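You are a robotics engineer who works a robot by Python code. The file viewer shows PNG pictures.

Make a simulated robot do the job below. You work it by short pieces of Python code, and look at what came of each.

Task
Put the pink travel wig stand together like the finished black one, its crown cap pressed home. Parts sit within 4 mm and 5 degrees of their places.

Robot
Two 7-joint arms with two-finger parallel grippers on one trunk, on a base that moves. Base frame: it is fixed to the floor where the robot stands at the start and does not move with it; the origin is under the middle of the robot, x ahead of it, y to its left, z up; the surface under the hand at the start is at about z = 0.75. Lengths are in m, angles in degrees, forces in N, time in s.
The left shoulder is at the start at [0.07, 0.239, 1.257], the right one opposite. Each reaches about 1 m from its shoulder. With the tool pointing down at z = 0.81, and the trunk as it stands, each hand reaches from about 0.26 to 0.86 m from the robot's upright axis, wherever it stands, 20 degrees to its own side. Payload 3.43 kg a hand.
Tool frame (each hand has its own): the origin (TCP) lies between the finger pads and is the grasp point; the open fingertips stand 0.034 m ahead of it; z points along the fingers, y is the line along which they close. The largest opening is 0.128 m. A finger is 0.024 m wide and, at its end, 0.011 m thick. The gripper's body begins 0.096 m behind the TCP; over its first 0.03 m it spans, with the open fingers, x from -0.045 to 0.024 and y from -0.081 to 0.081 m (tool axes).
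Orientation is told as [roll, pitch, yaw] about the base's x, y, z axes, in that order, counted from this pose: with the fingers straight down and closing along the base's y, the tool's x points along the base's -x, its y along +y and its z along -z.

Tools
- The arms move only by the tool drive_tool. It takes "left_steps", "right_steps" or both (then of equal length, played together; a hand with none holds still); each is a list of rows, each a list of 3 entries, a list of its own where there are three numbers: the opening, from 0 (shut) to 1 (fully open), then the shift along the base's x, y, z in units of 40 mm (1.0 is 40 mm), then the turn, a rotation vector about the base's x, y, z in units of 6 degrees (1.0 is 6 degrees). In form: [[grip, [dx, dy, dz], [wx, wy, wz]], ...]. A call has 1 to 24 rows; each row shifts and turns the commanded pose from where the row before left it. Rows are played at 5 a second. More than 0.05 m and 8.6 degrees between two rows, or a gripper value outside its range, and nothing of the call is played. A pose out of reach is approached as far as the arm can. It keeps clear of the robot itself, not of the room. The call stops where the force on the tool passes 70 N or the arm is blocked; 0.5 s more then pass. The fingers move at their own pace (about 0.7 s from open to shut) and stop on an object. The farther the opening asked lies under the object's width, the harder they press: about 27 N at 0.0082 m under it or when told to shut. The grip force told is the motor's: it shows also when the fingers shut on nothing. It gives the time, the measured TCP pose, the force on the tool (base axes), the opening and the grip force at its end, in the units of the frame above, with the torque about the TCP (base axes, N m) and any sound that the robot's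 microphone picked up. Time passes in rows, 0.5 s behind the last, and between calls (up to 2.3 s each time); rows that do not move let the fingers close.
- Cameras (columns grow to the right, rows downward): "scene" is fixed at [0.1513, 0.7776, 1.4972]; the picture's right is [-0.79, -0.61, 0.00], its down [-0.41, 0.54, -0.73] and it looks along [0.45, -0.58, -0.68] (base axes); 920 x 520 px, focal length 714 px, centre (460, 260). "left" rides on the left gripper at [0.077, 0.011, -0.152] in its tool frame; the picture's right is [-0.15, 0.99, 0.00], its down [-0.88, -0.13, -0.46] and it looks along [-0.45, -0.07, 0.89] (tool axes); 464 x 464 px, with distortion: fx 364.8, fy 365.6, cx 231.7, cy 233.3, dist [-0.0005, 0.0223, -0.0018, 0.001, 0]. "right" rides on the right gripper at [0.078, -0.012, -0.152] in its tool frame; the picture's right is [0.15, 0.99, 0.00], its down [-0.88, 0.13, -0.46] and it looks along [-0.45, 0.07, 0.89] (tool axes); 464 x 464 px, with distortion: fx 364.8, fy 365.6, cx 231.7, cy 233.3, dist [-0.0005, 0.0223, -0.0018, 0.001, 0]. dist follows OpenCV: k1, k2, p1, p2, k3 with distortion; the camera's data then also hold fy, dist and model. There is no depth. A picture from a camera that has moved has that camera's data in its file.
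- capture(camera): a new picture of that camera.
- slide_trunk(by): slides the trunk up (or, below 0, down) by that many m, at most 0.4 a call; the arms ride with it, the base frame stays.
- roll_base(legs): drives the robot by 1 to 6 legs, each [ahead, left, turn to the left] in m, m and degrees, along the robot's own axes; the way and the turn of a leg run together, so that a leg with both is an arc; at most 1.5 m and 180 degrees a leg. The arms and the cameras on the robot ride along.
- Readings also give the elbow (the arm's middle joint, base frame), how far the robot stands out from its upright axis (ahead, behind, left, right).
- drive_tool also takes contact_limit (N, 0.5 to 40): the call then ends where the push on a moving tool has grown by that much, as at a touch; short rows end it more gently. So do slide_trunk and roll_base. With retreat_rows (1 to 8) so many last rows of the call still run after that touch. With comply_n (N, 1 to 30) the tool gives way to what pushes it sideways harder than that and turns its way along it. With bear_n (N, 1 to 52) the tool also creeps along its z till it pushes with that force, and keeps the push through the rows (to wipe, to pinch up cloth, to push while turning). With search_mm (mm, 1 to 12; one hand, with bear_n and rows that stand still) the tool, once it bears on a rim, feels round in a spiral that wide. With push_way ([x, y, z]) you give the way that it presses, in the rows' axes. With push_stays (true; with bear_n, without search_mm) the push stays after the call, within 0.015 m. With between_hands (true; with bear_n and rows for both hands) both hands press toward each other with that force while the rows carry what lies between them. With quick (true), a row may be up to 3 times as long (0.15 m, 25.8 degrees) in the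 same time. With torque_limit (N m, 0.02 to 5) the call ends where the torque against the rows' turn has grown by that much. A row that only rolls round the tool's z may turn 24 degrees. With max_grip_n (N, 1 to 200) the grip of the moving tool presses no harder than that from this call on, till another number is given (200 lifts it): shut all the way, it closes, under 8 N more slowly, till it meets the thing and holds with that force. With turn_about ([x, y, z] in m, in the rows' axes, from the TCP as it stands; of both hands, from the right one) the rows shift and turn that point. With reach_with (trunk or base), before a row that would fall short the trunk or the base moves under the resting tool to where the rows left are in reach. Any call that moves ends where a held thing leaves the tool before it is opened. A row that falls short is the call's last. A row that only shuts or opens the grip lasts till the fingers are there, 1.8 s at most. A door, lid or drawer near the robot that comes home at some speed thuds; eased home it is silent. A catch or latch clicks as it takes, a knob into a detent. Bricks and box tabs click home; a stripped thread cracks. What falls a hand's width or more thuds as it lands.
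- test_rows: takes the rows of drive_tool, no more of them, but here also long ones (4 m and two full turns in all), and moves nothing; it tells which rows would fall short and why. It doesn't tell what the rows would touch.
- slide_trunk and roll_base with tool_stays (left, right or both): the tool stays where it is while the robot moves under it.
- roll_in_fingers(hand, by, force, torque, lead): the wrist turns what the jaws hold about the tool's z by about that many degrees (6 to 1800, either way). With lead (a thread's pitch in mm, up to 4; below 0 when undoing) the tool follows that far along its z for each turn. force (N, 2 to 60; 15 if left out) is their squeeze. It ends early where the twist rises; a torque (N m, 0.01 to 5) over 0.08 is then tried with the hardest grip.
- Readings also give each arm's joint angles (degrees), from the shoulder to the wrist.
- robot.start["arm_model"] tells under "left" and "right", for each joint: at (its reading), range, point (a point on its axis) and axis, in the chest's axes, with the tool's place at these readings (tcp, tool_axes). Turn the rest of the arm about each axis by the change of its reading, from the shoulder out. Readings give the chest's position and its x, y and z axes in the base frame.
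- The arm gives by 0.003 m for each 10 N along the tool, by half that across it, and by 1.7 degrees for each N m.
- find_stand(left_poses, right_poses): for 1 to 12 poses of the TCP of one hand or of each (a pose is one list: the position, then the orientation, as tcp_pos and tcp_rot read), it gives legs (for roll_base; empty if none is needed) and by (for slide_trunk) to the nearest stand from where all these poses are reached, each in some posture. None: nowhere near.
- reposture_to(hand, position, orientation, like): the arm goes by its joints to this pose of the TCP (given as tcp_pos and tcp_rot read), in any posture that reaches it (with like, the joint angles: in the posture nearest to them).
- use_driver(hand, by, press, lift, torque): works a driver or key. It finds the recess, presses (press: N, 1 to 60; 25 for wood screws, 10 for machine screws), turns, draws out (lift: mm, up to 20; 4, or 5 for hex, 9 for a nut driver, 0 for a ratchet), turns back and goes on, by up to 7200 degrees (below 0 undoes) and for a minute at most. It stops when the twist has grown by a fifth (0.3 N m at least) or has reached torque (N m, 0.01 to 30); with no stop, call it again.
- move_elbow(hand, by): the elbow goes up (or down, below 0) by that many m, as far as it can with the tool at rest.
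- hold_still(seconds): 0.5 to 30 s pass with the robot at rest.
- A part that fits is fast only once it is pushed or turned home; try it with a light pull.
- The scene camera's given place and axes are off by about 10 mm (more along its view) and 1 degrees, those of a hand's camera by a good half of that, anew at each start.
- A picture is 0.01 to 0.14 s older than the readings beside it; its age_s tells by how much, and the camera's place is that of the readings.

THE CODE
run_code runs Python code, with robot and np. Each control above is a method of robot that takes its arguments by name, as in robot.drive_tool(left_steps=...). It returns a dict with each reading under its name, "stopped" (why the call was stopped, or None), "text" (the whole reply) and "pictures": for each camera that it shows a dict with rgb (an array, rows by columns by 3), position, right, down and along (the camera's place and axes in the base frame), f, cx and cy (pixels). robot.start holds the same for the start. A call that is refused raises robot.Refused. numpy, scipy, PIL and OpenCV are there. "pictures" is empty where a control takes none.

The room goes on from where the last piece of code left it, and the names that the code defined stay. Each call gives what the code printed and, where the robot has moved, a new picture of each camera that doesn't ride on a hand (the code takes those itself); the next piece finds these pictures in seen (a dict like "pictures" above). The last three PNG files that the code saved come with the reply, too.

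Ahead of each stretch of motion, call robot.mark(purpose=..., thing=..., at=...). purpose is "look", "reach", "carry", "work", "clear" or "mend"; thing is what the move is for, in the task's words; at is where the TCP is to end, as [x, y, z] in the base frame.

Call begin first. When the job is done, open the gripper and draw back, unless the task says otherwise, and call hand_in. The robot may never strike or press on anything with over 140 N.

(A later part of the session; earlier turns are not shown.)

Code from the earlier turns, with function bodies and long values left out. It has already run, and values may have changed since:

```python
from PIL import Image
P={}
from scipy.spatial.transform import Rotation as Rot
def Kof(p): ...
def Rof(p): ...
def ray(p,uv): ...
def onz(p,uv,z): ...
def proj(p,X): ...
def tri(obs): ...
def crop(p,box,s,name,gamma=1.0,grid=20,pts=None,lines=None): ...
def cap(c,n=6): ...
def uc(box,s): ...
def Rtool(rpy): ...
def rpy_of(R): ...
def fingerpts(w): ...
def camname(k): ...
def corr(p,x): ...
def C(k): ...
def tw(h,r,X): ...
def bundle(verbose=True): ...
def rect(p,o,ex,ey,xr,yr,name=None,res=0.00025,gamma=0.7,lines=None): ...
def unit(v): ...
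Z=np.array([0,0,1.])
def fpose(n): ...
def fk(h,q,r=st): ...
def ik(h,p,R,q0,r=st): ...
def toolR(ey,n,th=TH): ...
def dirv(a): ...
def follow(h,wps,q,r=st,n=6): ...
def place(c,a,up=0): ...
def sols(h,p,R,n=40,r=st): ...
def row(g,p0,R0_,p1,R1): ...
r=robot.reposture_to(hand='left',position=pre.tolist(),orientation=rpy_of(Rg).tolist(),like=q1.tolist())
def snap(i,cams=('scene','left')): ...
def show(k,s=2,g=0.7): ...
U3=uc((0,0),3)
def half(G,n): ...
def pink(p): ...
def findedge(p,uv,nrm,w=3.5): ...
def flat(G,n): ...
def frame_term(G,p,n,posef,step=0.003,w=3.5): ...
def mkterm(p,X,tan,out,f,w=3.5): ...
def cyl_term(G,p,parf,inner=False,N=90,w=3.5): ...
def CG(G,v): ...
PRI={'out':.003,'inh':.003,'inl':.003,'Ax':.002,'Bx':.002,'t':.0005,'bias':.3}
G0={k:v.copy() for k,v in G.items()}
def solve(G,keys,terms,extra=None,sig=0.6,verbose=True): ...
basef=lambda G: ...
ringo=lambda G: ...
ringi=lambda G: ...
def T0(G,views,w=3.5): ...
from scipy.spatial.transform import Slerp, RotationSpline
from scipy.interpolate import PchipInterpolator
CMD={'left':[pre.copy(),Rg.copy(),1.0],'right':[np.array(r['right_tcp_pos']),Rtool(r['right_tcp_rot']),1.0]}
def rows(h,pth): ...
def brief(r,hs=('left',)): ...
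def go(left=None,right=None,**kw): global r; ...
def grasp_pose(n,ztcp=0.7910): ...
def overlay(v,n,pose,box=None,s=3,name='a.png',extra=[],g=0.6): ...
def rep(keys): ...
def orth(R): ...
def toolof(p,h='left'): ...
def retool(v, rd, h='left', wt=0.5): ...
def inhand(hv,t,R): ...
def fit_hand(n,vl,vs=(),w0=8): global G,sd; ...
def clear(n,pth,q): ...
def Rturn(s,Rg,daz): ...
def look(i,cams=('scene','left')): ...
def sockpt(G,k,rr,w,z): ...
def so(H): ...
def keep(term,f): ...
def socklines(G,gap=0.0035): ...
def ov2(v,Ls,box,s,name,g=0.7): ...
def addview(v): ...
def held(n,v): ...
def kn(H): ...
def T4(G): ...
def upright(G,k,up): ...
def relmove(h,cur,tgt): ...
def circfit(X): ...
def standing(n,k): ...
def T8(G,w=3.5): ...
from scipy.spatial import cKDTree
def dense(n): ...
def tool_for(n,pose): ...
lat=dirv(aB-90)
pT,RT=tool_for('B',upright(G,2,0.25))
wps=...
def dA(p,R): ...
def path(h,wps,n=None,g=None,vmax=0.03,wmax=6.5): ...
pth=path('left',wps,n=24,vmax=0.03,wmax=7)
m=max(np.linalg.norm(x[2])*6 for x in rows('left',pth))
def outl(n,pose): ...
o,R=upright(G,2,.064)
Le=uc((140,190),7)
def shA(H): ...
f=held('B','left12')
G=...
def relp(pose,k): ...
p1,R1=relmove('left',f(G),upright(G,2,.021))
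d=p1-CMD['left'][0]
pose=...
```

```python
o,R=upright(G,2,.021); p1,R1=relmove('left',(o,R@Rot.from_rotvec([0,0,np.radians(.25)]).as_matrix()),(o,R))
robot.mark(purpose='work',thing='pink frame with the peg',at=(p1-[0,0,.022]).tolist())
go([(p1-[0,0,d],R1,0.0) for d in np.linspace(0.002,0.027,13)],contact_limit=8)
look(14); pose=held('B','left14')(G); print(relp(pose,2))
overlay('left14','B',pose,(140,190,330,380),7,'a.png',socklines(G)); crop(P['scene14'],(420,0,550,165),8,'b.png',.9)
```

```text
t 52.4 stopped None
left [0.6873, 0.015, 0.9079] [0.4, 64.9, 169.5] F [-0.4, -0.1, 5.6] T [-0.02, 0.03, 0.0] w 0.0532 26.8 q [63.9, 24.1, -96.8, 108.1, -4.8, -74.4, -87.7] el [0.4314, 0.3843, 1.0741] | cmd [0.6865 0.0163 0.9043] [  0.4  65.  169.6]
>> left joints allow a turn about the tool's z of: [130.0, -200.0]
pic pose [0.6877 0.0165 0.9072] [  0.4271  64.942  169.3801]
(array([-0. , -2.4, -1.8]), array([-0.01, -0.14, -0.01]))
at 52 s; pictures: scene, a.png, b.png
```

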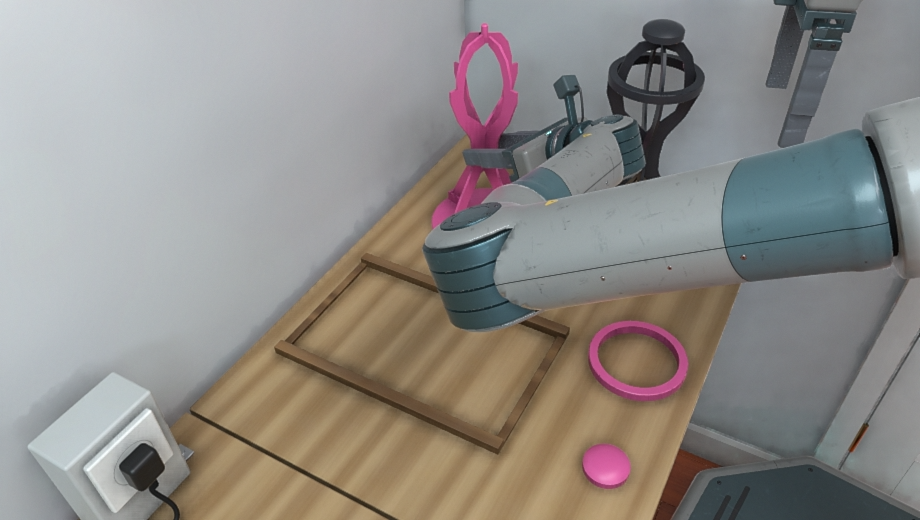

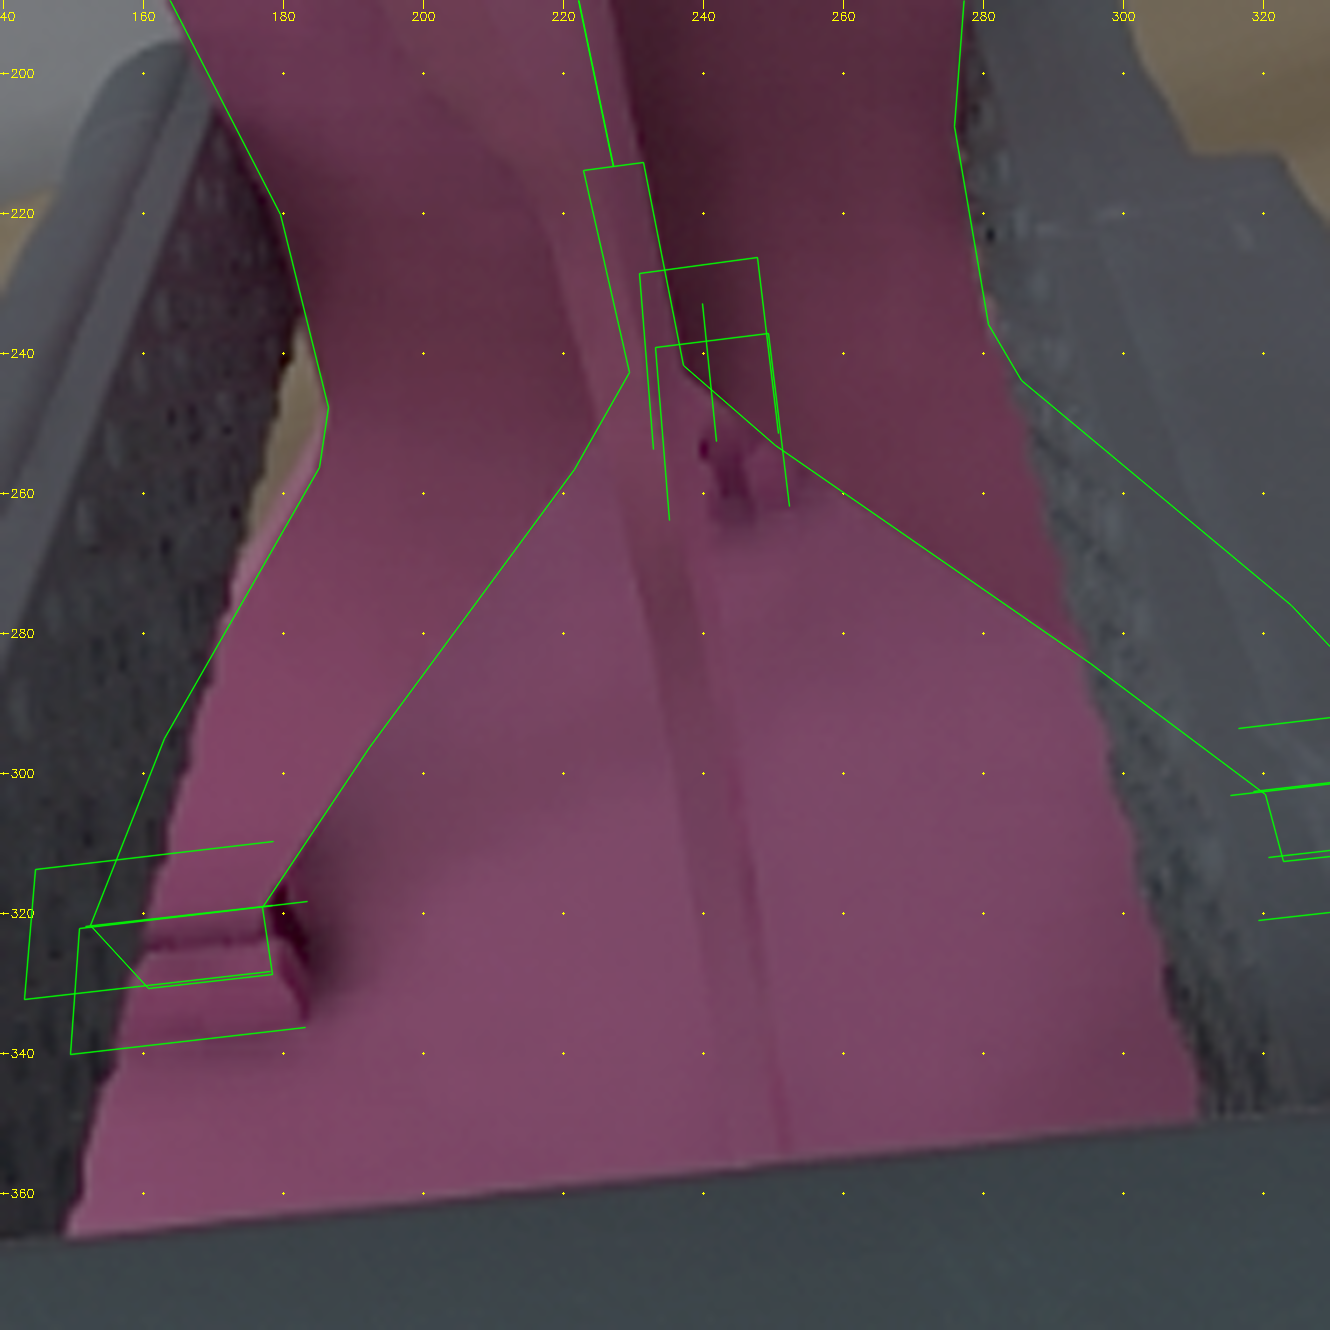

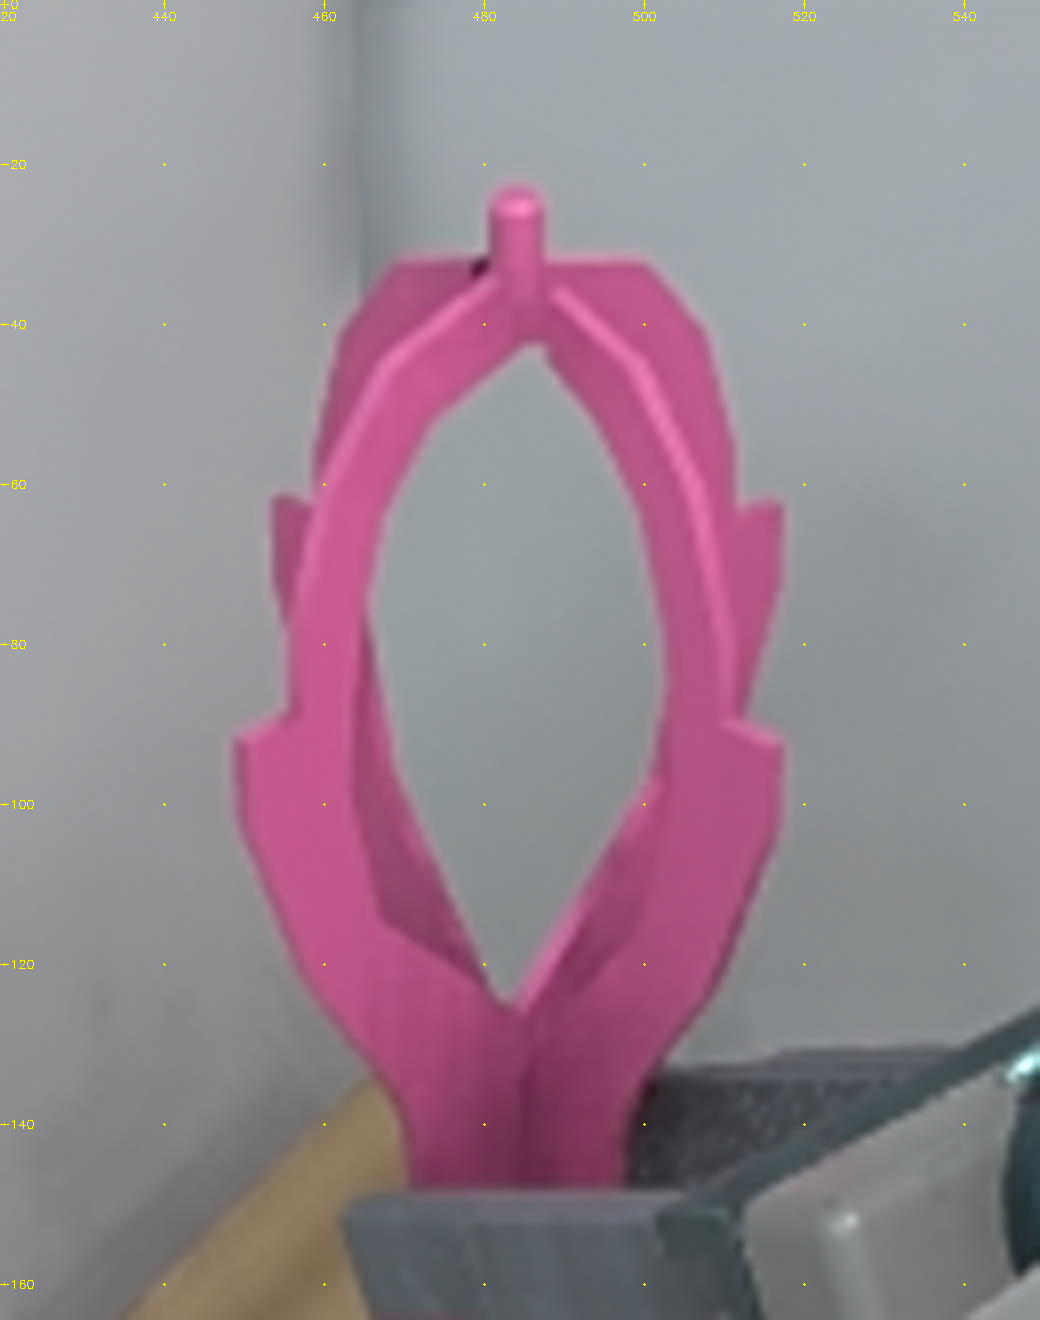

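```python
rc=np.r_[G['ring'],0]; RM=0.0595; zt=G['zt'][0]
pS=np.r_[G['base'],0]; zsh=zt+G['based'][1]+0.2606
p0,Rc,_=CMD['left']
capc=onz(CG(G,'scene1'),(606.5,463),0.765); print('cap',capc)
for al,aP in((110,124.4),(135,124.4),(180,214.4)):
    Rr1=Rtool([0,0,al+90]); pr=rc+RM*dirv(al)+Z*(zt+.036); Rp=Rtool([0,0,aP+90]); pp=pS+RM*dirv(aP)+Z*(zsh+.036)
    print(al,aP)
    follow('left',[(p0-.09*Rc[:,2],Rc),(pr+Z*.06,Rr1),(pr,Rr1),(pp+Z*.1,Rp),(pp,Rp),(capc+Z*.025,Rtool([0,0,aP+90+20])),(pS+Z*1.125,Rp)],np.array(r['left_joint angles']),r)
crop(P['scene1'],(575,435,640,495),14,'a.png',.9,grid=10)
```

```text
cap [0.3178 0.3088 0.765 ]
110 124.4
[ 63.  28. -97. 124.  -6. -87. -88.] 0.0 elbow [0.4193 0.4078 1.0741] wrist [0.3963 0.0719 1.0421] turn 0
[ 50.  47. -81. 141.  57. -97. -70.] 0.0 elbow [0.3161 0.5285 1.0586] wrist [0.3443 0.1924 1.0833] turn 71
[ 45.  47. -85. 135.  49. -92. -74.] 0.0 elbow [0.2972 0.5271 1.0351] wrist [0.3443 0.1924 1.0233] turn 0
[  90.   14.  -66.   75.   83. -113.  -86.] 0.0 elbow [0.4918 0.3131 1.2655] wrist [0.6781 0.0604 1.3912] turn 14
[  82.   16.  -70.   79.   78. -106.  -86.] 0.0 elbow [0.4866 0.3256 1.2053] wrist [0.6781 0.0604 1.2912] turn 0
[ 38.  66. -79. 138.  49. -81. -53.] 0.0 elbow [0.1986 0.6165 1.1005] wrist [0.3178 0.3089 1.026 ] turn 20
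[  90.    6.  -70.   63.   80. -108.  -91.] 0.0 elbow [0.4983 0.255  1.2639] wrist [0.7117 0.0113 1.361 ] turn 20
135 124.4
[ 63.  28. -97. 124.  -6. -87. -88.] 0.0 elbow [0.4193 0.4078 1.0741] wrist [0.3963 0.0719 1.0421] turn 0
[  36.   42.  -66.  144.   53. -109.  -48.] 0.0 elbow [0.2802 0.5008 0.9896] wrist [0.3226 0.1786 1.0833] turn 84
[  31.   43.  -70.  138.   45. -102.  -53.] 0.0 elbow [0.2534 0.5062 0.9755] wrist [0.3226 0.1786 1.0233] turn 0
[  88.   13.  -63.   75.   80. -115.  -86.] 0.0 elbow [0.4929 0.3078 1.2539] wrist [0.6781 0.0604 1.3912] turn 11
[  80.   15.  -66.   79.   75. -108.  -86.] 0.0 elbow [0.4859 0.3207 1.193 ] wrist [0.6781 0.0604 1.2912] turn 0
[ 33.  66. -73. 138.  49. -83. -54.] 0.0 elbow [0.1896 0.6152 1.0903] wrist [0.3178 0.3089 1.026 ] turn 20
[  88.    6.  -67.   63.   77. -110.  -92.] 0.0 elbow [0.4985 0.2516 1.2553] wrist [0.7117 0.0113 1.361 ] turn 20
180 214.4
[ 63.  28. -97. 124.  -6. -87. -88.] 0.0 elbow [0.4193 0.4078 1.0741] wrist [0.3963 0.0719 1.0421] turn 0
[  48.   36.  -83.  144.   55. -105.   11.] 1.1 elbow [0.3429 0.4652 1.0152] wrist [0.3069 0.1357 1.0825] turn 115
[ 43.  38. -88. 138.  46. -99.   6.] 0.0 elbow [0.317  0.4733 0.9957] wrist [0.3051 0.1365 1.0233] turn 0
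[  88.    4.  -63.   71.   79. -115.    8.] 0.0 elbow [0.4987 0.2406 1.2558] wrist [ 0.6626 -0.0224  1.3912] turn 34
[  80.    6.  -67.   75.   74. -108.    9.] 0.0 elbow [0.4939 0.2538 1.1932] wrist [ 0.6626 -0.0224  1.2912] turn 0
[ 33.  66. -73. 138.  49. -83.  36.] 0.0 elbow [0.1889 0.615  1.0895] wrist [0.3178 0.3088 1.026 ] turn 20
[  88.    6.  -66.   63.   77. -110.   -2.] 0.0 elbow [0.4985 0.2512 1.2547] wrist [0.7117 0.0112 1.361 ] turn 20
at 52 s; pictures: a.png
```

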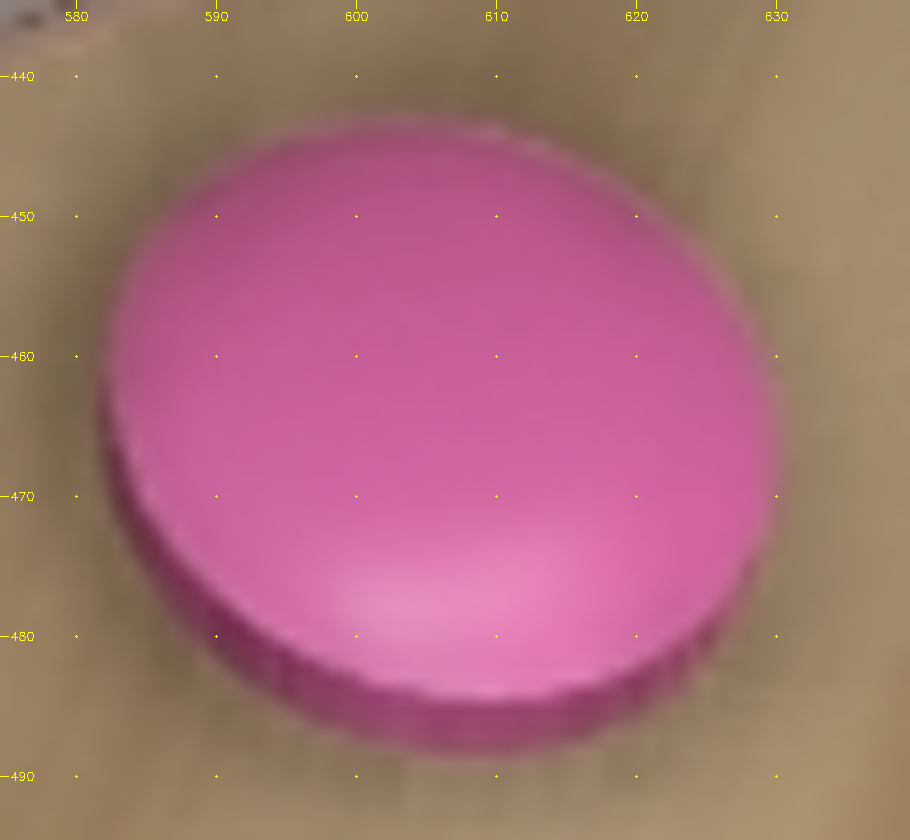

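```python
al=85; Rr1=Rtool([0,0,al+90]); pr=rc+RM*dirv(al)+Z*(zt+.036)
pa=p0-.072*Rc[:,2]
sl=Slerp([0,1],Rot.from_matrix([Rc,Rr1])); Rm=sl(.5).as_matrix()
pe=pr+Z*.035
wm=((pa-.236*Rc[:,2])+(pe-.236*Rr1[:,2]))/2
wps=[(pa,Rc),(wm+.236*Rm[:,2]+Z*.012,Rm),(pe,Rr1)]
pth=path('left',wps,n=21,vmax=.022,g=.58)
pth=[(p0,Rc,.58)]*2+[(p,R,.58 if i<8 else .27) for i,(p,R,g) in enumerate(pth)]
G['sA']=np.zeros(6); G['sB']=np.zeros(6)
def standpts(): return np.r_[tuple(standing(n,k)(G)[0]+dense(n)@standing(n,k)(G)[1].T for n,k in(('A',1),('B',2)))]
treeS=cKDTree(standpts())
def fingers(p,R,g): 
    w=g*.128; return p+np.array([[x,s*(w/2+d),z] for x in(-.012,0,.012) for s in(1,-1) for d in(0,.007,.014) for z in np.arange(-.096,.0341,.005)])@R.T
q=np.array(r['left_joint angles'])
for p,R,g in pth[1::2]:
    q,e=ik('left',p,R,q,r); F_=fingers(p,R,g); print(p,q.round(0),round(e,1),round(treeS.query(F_)[0].min(),3),F_[:,2].min().round(3))
txt=robot.test_rows(left_steps=rows('left',pth))['text']; print(txt)
if txt.startswith('every'):
    robot.mark(purpose='clear',thing='pink frame with the peg',at=pth[6][0].tolist())
    go(pth[:7])
    if not r['stopped']:
        snap('14b')
        robot.mark(purpose='reach',thing='pink ring',at=pr.tolist())
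        go(pth[7:])
    look(15)
    def circ(c,rad,z): a=np.linspace(0,2*np.pi,90); return np.c_[c[0]+rad*np.cos(a),c[1]+rad*np.sin(a),0*a+z]
    ov2('left15',[circ(rc,G['ringd'][i],zt+G['ringd'][2]) for i in(0,1)],(0,0,464,464),3,'a.png')
    crop(P['scene15'],(410,0,720,275),5,'b.png',.8)
```

```text
[0.6865 0.0163 0.9043] [ 64.  24. -97. 107.  -5. -73. -87.] 0.0 0.01 0.879
[0.6692 0.0179 0.9164] [ 64.  25. -97. 111.  -5. -77. -88.] 0.0 0.011 0.891
[0.6315 0.0259 0.9338] [ 63.  27. -97. 119.  -6. -83. -88.] 0.0 0.039 0.909
[0.5947 0.0428 0.9254] [ 63.  29. -97. 125.  -2. -87. -88.] 0.0 0.059 0.898
[0.5679 0.0658 0.9019] [ 62.  32. -97. 128.   7. -87. -89.] 0.0 0.088 0.871
[0.5431 0.0899 0.8772] [ 62.  35. -96. 129.  17. -86. -90.] 0.0 0.101 0.843
[0.5136 0.1135 0.8583] [ 63.  37. -95. 130.  28. -86. -91.] 0.0 0.126 0.823
[0.4794 0.1355 0.8458] [ 63.  40. -95. 131.  38. -86. -92.] 0.0 0.161 0.809
[0.444  0.1565 0.8351] [ 63.  42. -95. 133.  45. -85. -93.] 0.0 0.202 0.799
[0.4074 0.1766 0.827 ] [ 62.  45. -95. 134.  51. -85. -94.] 0.0 0.246 0.792
[0.3762 0.1926 0.8228] [ 62.  47. -96. 135.  56. -85. -95.] 0.0 0.284 0.789
every row is in reach
t 55.5 stopped None
left [0.6115, 0.0315, 0.9334] [0.9, 64.1, 170.2] F [-0.6, -0.5, -0.3] T [0.0, 0.0, -0.03] w 0.0738 0.1 q [62.6, 27.3, -97.0, 123.1, -5.3, -86.6, -88.6] el [0.4185, 0.4065, 1.0692] | cmd [0.6116 0.0327 0.9333] [  0.5  63.8 169.8]
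>> left joints allow a turn about the tool's z of: [130.0, -220.0]
t 59.3 stopped None
left [0.3704, 0.1948, 0.821] [-0.1, -0.1, 175.0] F [-0.3, -0.9, 0.7] T [0.0, -0.01, -0.02] w 0.0342 0.0 q [60.1, 46.7, -94.1, 135.8, 57.0, -87.3, -94.2] el [0.3446, 0.5312, 1.0944] | cmd [0.3698 0.1957 0.8223] [  0.  -0. 175.]
>> left joints allow a turn about the tool's z of: [100.0, -280.0]
pic pose [0.3693 0.196  0.8219] [ -0.0642  -0.1884 175.0033]
at 59 s; pictures: scene, a.png, b.png
```

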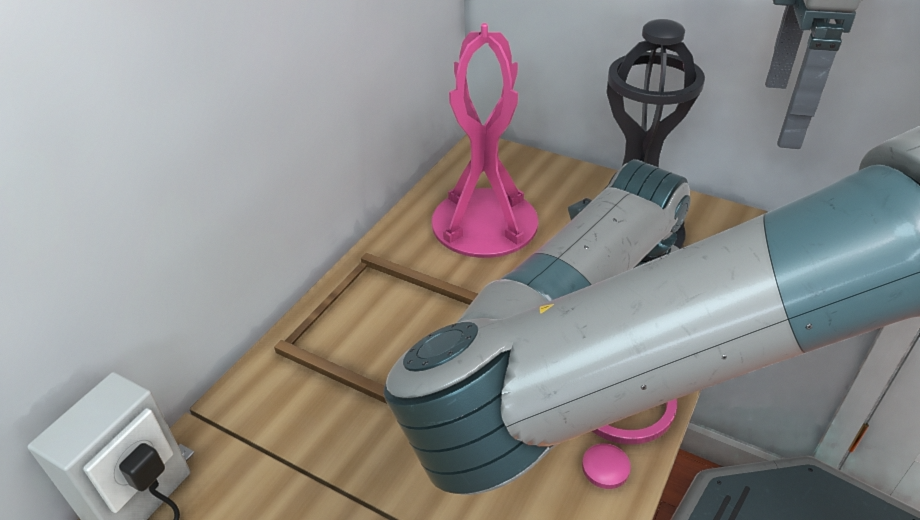

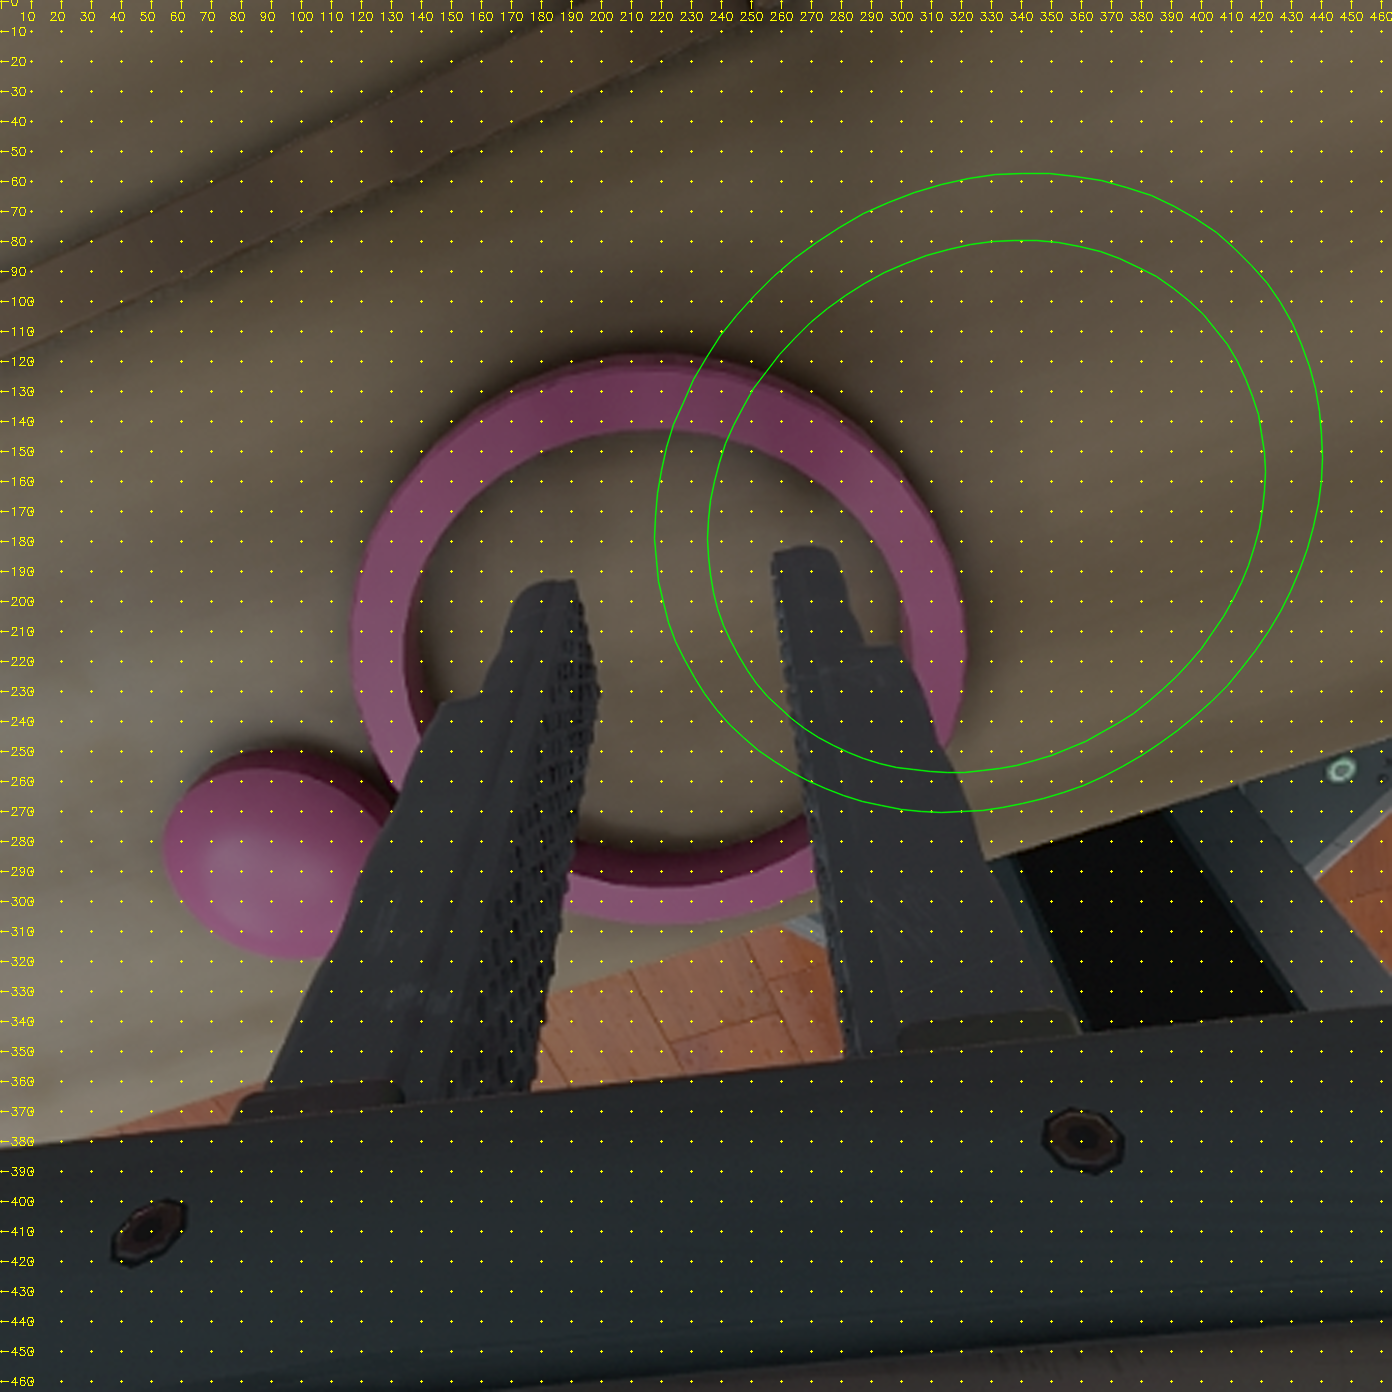

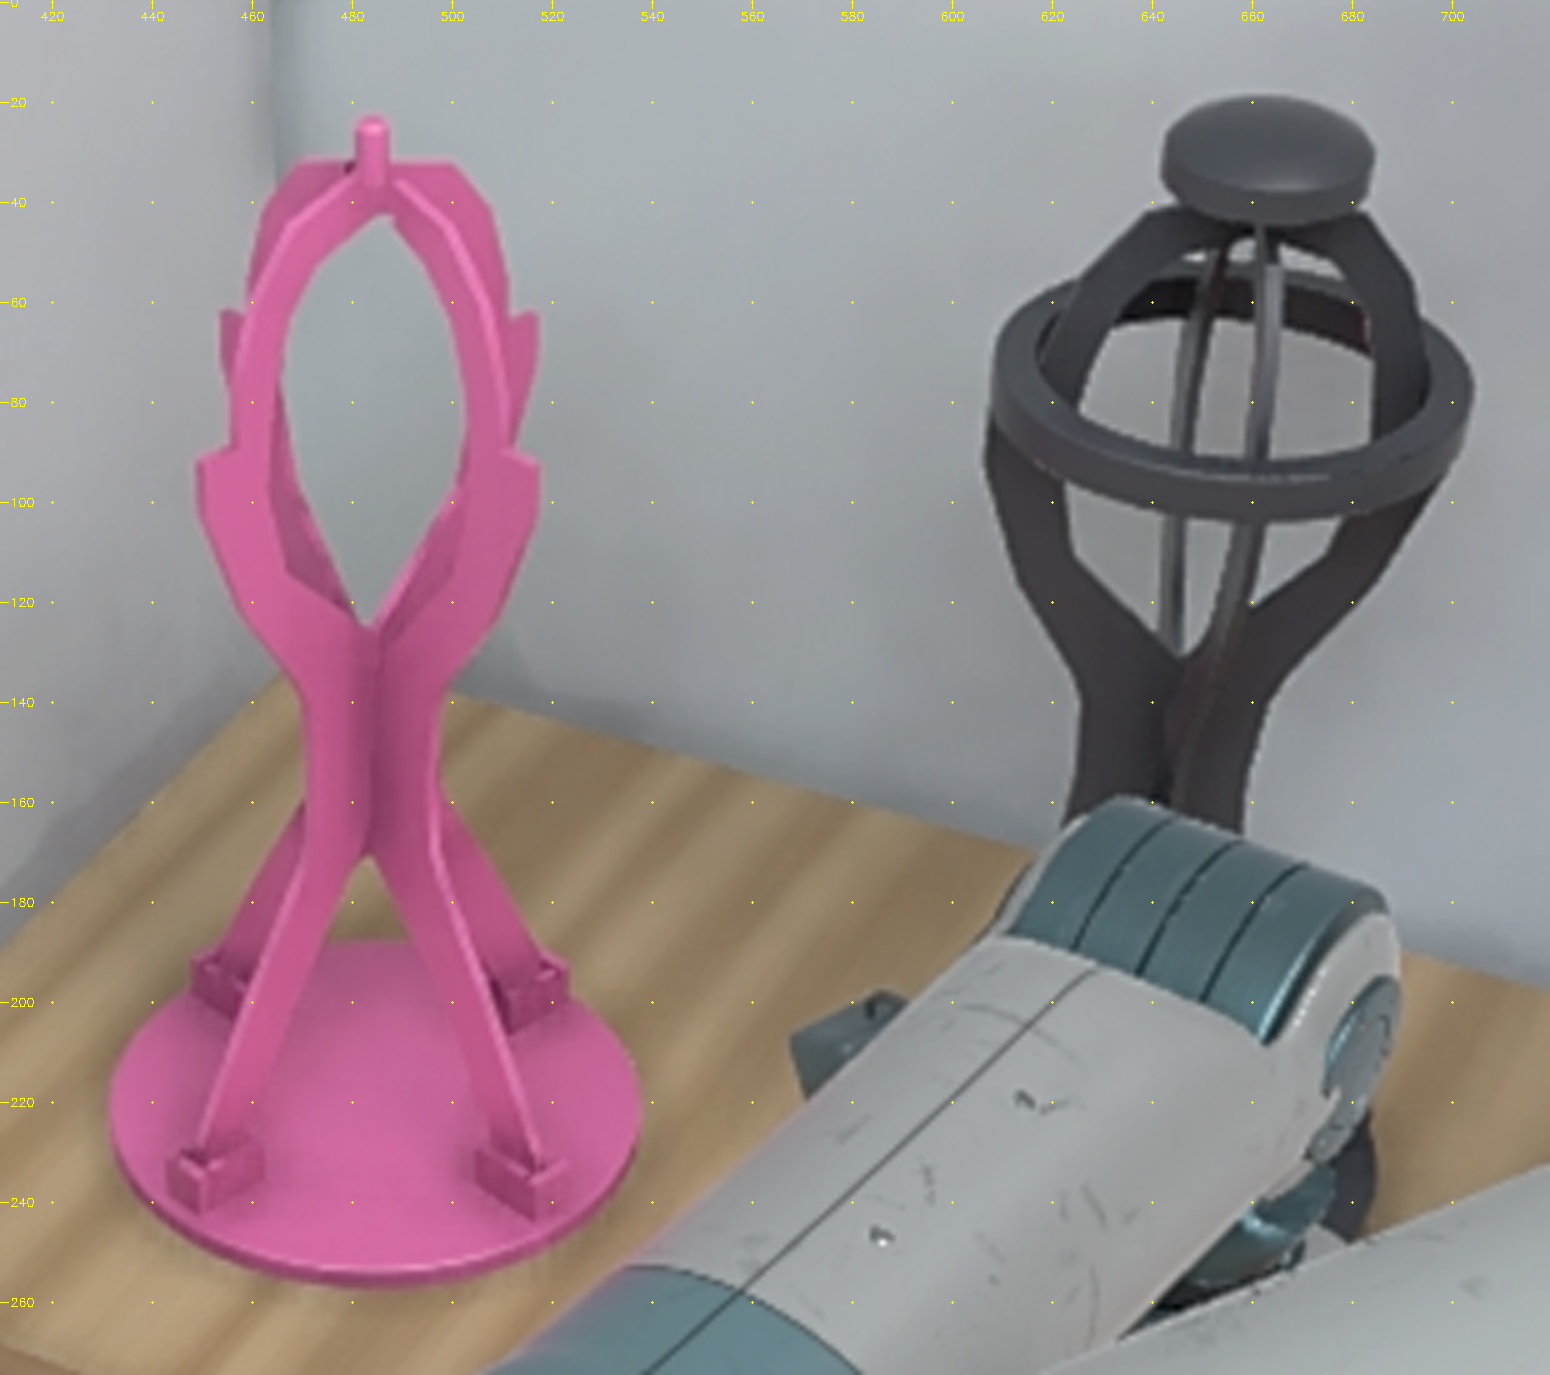

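```python
print(r['text'])
ring_old=G['ring'].copy()
c,_=circfit(onz(CG(G,'left15'),[U3(*a) for a in((660,370),(350,640),(967,650),(680,924),(440,455),(870,450))],zt+.0123)); print(c)
G['ring']=c[:2]
G['cap']=np.array([0.3178,0.3088,0.028,0.009])
capf=lambda G:(*G['cap'][:3],G['zt'][0],G['zt'][0]+G['cap'][3])
for it in range(3):
    w=7 if it==0 else 3.5
    T=[(v,cyl_term(G,CG(G,v),f_,inn,N=180,w=w if v[0]=='l' else 3.5)) for v in('left15','scene15') for f_,inn in((ringo,False),(ringi,True),(capf,False))]
    G,sd=solve(G,['ring','cap','dleft15'],T,verbose=it==2)
rep(['ring','cap','dleft15']); print(G['ring']-ring_old)
Image.fromarray(np.vstack([P['scene14b']['rgb'],P['scene15']['rgb']])).save('a.png')
P['right15']=cap('right'); show('right15',2,0.9)
ov2('left15',[circ(G['ring'],G['ringd'][i],zt+G['ringd'][2]) for i in(0,1)]+[circ(G['cap'],G['cap'][2],zt+z) for z in (0,G['cap'][3])],(30,100,350,340),4,'b.png')
```

```text
time: 59.3
left_tcp_pos: [0.3704, 0.1948, 0.821]
left_tcp_rot: [-0.1, -0.1, 175.0]
left_ft_force: [-0.3, -0.9, 0.7]
left_torque: [0.0, -0.01, -0.02]
left_grip_width: 0.0342
left_grasp_force: 0.0
left_joint angles: [60.1, 46.7, -94.1, 135.8, 57.0, -87.3, -94.2]
left_elbow: [0.3446, 0.5312, 1.0944]
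right_tcp_pos: [0.3133, -0.0353, 1.1038]
right_tcp_rot: [-0.1, 0.2, 25.0]
right_ft_force: [1.4, -0.2, -0.8]
right_torque: [-0.02, -0.01, -0.01]
right_grip_width: 0.1282
right_grasp_force: 0.1
right_joint angles: [147.3, 4.5, -125.6, 141.7, 123.3, -34.9, 75.0]
right_elbow: [0.3175, -0.247, 1.6066]
left joints allow a turn about the tool's z of: [100.0, -280.0]
trunk travel left (down, up): [-0.735, 0.205]
robot x, y, heading: [-0.0026, -0.0011, -0.0]
stands out: [0.47, 0.299, 0.601, 0.333]
chest position: [0.003, 0.0022, 1.2542]
chest axes: [[1.0, 0.0, -0.0031], [0.0, 1.0, -0.001], [0.0031, 0.001, 1.0]]
[0.3476 0.2064 0.0646]
[('left15', 130, 0.44), ('left15', 130, 0.39), ('left15', 117, 0.39), ('scene15', 56, 0.23), ('scene15', 61, 0.44), ('scene15', 168, 0.14)]
ring [349.  205.9] [0.1 0.1]
cap [319.2 306.1  27.1   8.9] [0.1 0.1 0.1 0.2]
dleft15 [-5.2 -0.3 -0.4  0.6 -2.1 -1.5] [1.4 1.5 1.4 0.4 0.4 0.2]
[-0.0156  0.0695]
at 59 s; pictures: a.png, right15.png, b.png
```

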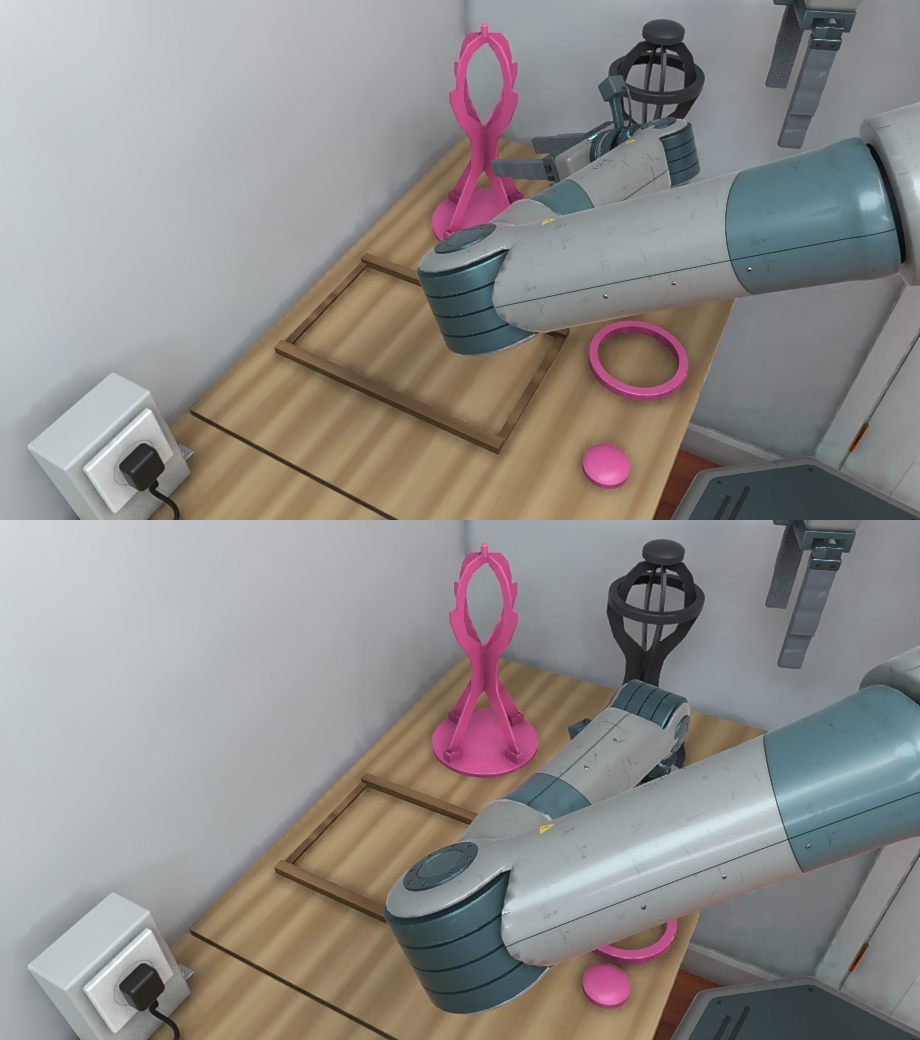

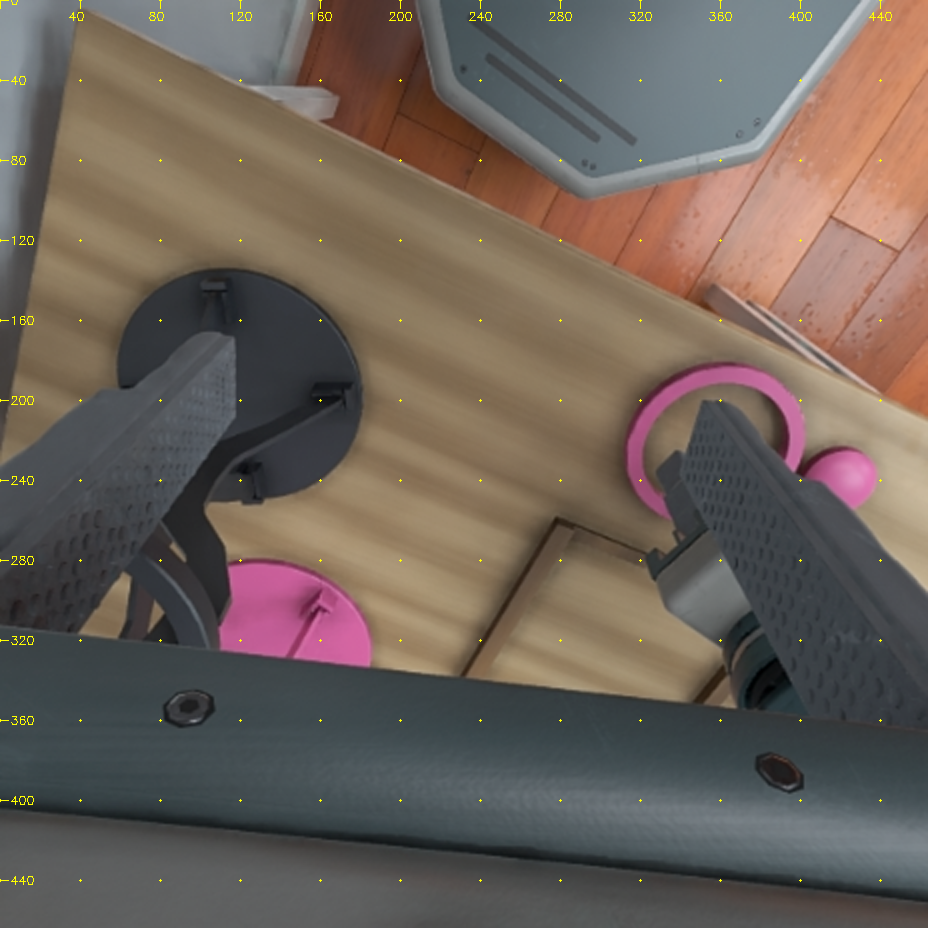

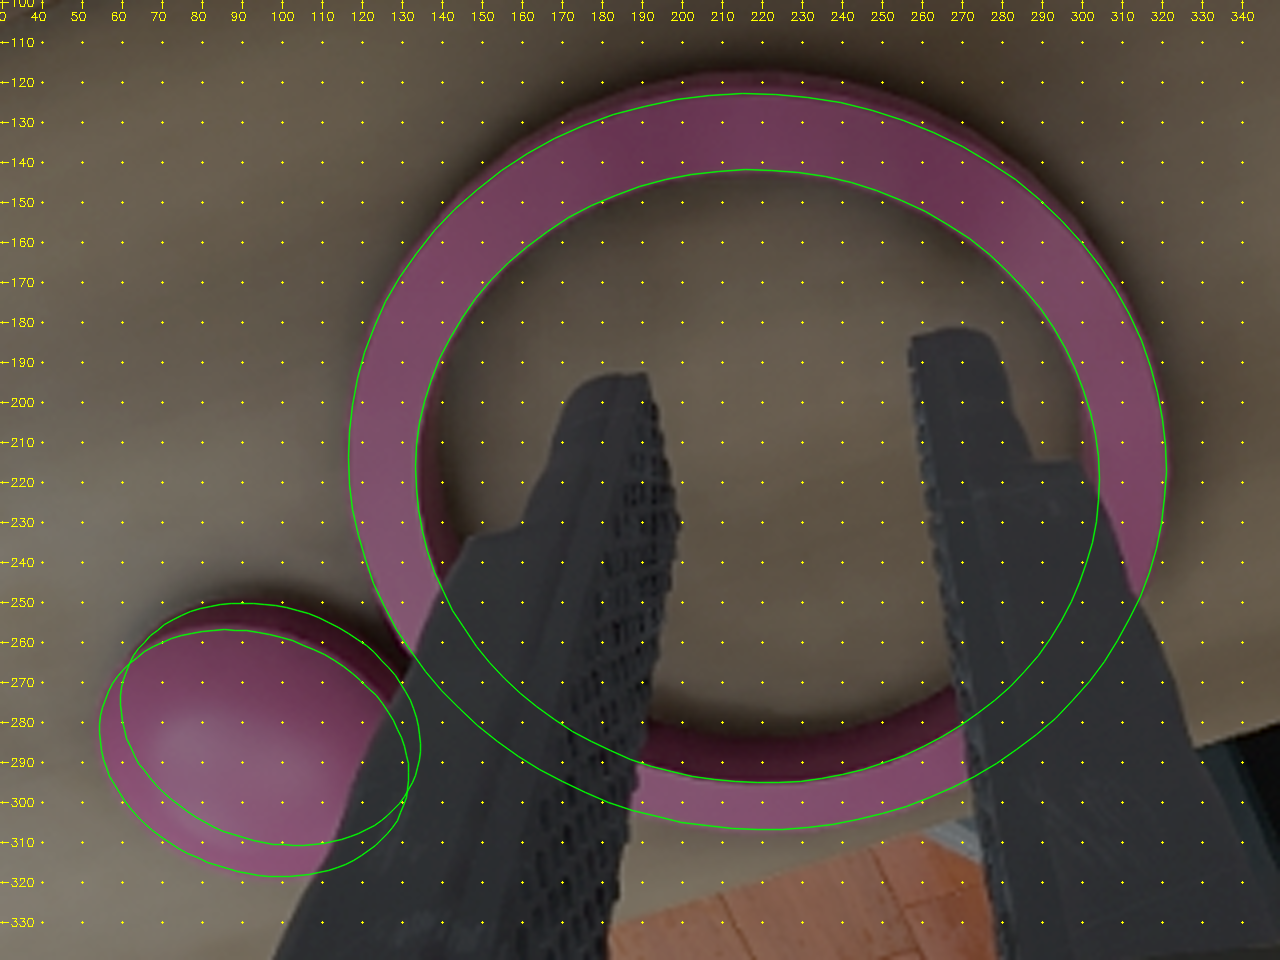

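```python
A_=[];b_=[]
for v,uv in(('scene1',(465,60)),('left12',U3(1205,240)),('left11',U3(1160,330)),('left4',U3(375,220)),('left8',U3(200,290))):
    c=CG(G,v); d=ray(c,uv)[0]; n_=unit([d[1],-d[0]]); A_.append(n_); b_.append(n_@c['position'][:2])
wc=np.linalg.lstsq(np.array(A_),np.array(b_),rcond=None)[0]; print('room corner',wc,'side wall y at x=.32',wc[1]-(wc[0]-.32)*np.tan(np.radians(8.3)))
rc=np.r_[G['ring'],0]+[-0.0007,0.0003,0]
al=64; Rr1=Rtool([0,0,al+90]); pr=rc+RM*dirv(al)+Z*(zt+.037)
robot.mark(purpose='reach',thing='pink ring',at=pr.tolist())
go(path('left',[(pr+Z*.02,Rr1)],n=6))
look(16)
ov2('left16',[circ(G['ring'],G['ringd'][i],zt+G['ringd'][2]) for i in(0,1)],(0,0,464,464),2,'a.png')
```

```text
room corner [ 0.9446 -0.2453] side wall y at x=.32 -0.33644306759353715
t 61.1 stopped None
left [0.3738, 0.258, 0.8089] [-0.1, 0.0, 154.2] F [0.0, 0.1, -0.1] T [-0.01, -0.01, 0.0] w 0.0342 0.0 q [62.1, 56.3, -98.4, 134.4, 56.0, -79.3, -123.3] el [0.2983, 0.5778, 1.128] | cmd [0.3744 0.2597 0.8083] [  0.   0. 154.]
>> left joints allow a turn about the tool's z of: [50.0, -320.0]
pic pose [0.3741 0.2603 0.808 ] [ -0.0594   0.0322 154.2319]
at 61 s; pictures: scene, a.png
```

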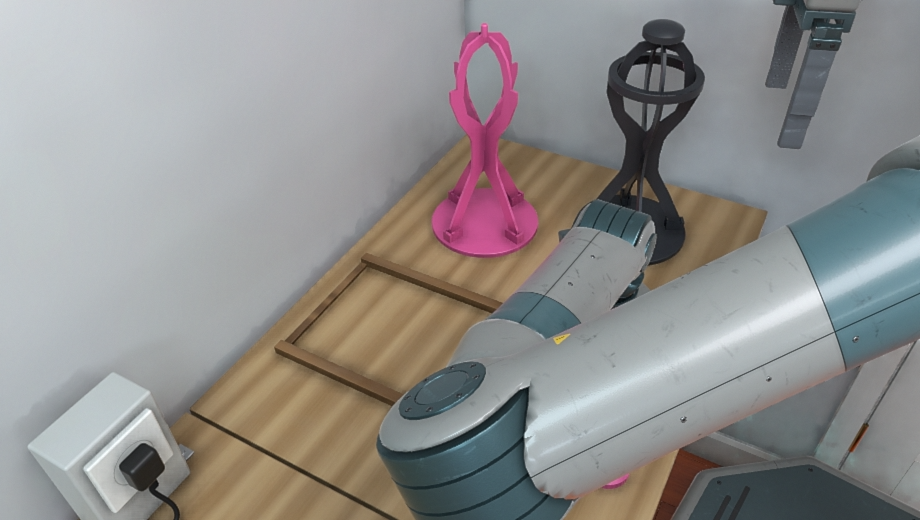

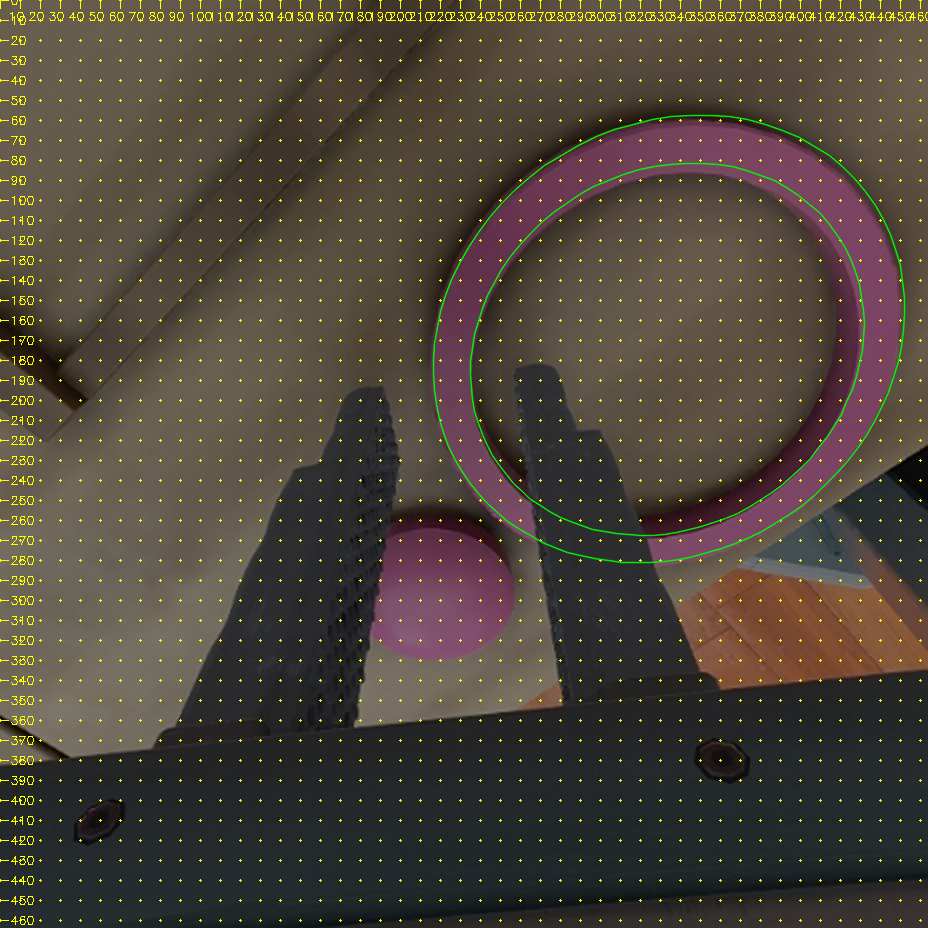

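```python
pr=pr-0.001*Rr1[:,0]
go(path('left',[(pr,Rr1)],n=4),contact_limit=6)
if not r['stopped']: go([(pr,Rr1,0.0)]*2)
look(17)
aP=124.4; Rp=Rtool([0,0,aP+90]); pp=pS+RM*dirv(aP)+Z*(zsh+.037)
sl=Slerp([0,1],Rot.from_matrix([Rr1,Rp]))
wps=[(pr+Z*.04,Rr1),(np.array([.47,.21,1.0]),sl(.42).as_matrix()),(np.array([.59,.13,1.15]),sl(.85).as_matrix()),(pp+Z*.098,Rp)]
pth=path('left',wps,n=22,vmax=.03)
def ringpts(p,R): return np.r_[tuple(p+circ([0,RM],rr,z)@R.T for rr in(.054,.065) for z in(.025,.037))]
peg=pS+np.linspace(1.08,1.098,8)[:,None]*Z; treeS=cKDTree(np.r_[standpts(),peg])
q=np.array(r['left_joint angles'])
for p,R,g in pth[1::2]:
    q,e=ik('left',p,R,q,r); print(p,q.round(0),round(e,1),round(treeS.query(ringpts(p,R))[0].min(),3))
print(robot.test_rows(left_steps=rows('left',pth+[(pp,Rp,0)]))['text'], r['right_elbow'])
show('left17',2)
```

```text
t 62.5 stopped None
left [0.3736, 0.2601, 0.7892] [-0.1, 0.0, 154.2] F [0.7, -0.6, 0.5] T [0.0, 0.02, -0.01] w 0.0342 0.1 q [60.2, 55.8, -99.2, 132.4, 53.8, -77.7, -123.7] el [0.2982, 0.576, 1.1157] | cmd [0.3735 0.2601 0.7883] [  0.   0. 154.]
>> left joints allow a turn about the tool's z of: [70.0, -330.0]
t 63.4 stopped None
left [0.3738, 0.2603, 0.789] [0.0, 0.0, 154.2] F [1.4, -0.5, -0.9] T [0.01, -0.03, 0.0] w 0.0109 26.8 q [60.2, 55.8, -99.2, 132.3, 53.8, -77.7, -123.8] el [0.2987, 0.5754, 1.1201] | cmd [0.3735 0.2601 0.7883] [  0.   0. 154.]
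>> left joints allow a turn about the tool's z of: [70.0, -330.0]
pic pose [0.3739 0.261  0.789 ] [ -0.0261   0.0044 154.2641]
[0.3735 0.2601 0.817 ] [  63.   57.  -98.  135.   57.  -79. -124.] 0.0 0.276
[0.3829 0.2555 0.8727] [  69.   57.  -94.  138.   66.  -84. -121.] 0.0 0.268
[0.4105 0.2417 0.9209] [  74.   55.  -90.  136.   74.  -88. -114.] 0.0 0.248
[0.4436 0.2245 0.9644] [  79.   51.  -87.  132.   81.  -91. -107.] 0.0 0.2
[0.4756 0.2068 1.0086] [ 84.  47. -84. 127.  88. -94. -99.] 0.0 0.147
[0.5033 0.1897 1.0558] [ 88.  43. -82. 121.  93. -97. -93.] 0.0 0.107
[0.5316 0.171  1.102 ] [  93.   39.  -80.  115.   97. -100.  -88.] 0.0 0.083
[0.5663 0.1469 1.1403] [  96.   34.  -80.  105.   99. -102.  -85.] 0.0 0.06
[0.6111 0.1142 1.1518] [  97.   27.  -80.   94.   98. -102.  -84.] 0.0 0.029
[0.6559 0.0785 1.1539] [  98.   20.  -82.   82.   96. -102.  -85.] 0.0 0.031
[0.6781 0.0603 1.1542] [  98.   16.  -82.   75.   95. -102.  -86.] 0.0 0.047
every row is in reach [0.3182, -0.2458, 1.6032]
at 63 s; pictures: scene, left17.png
```

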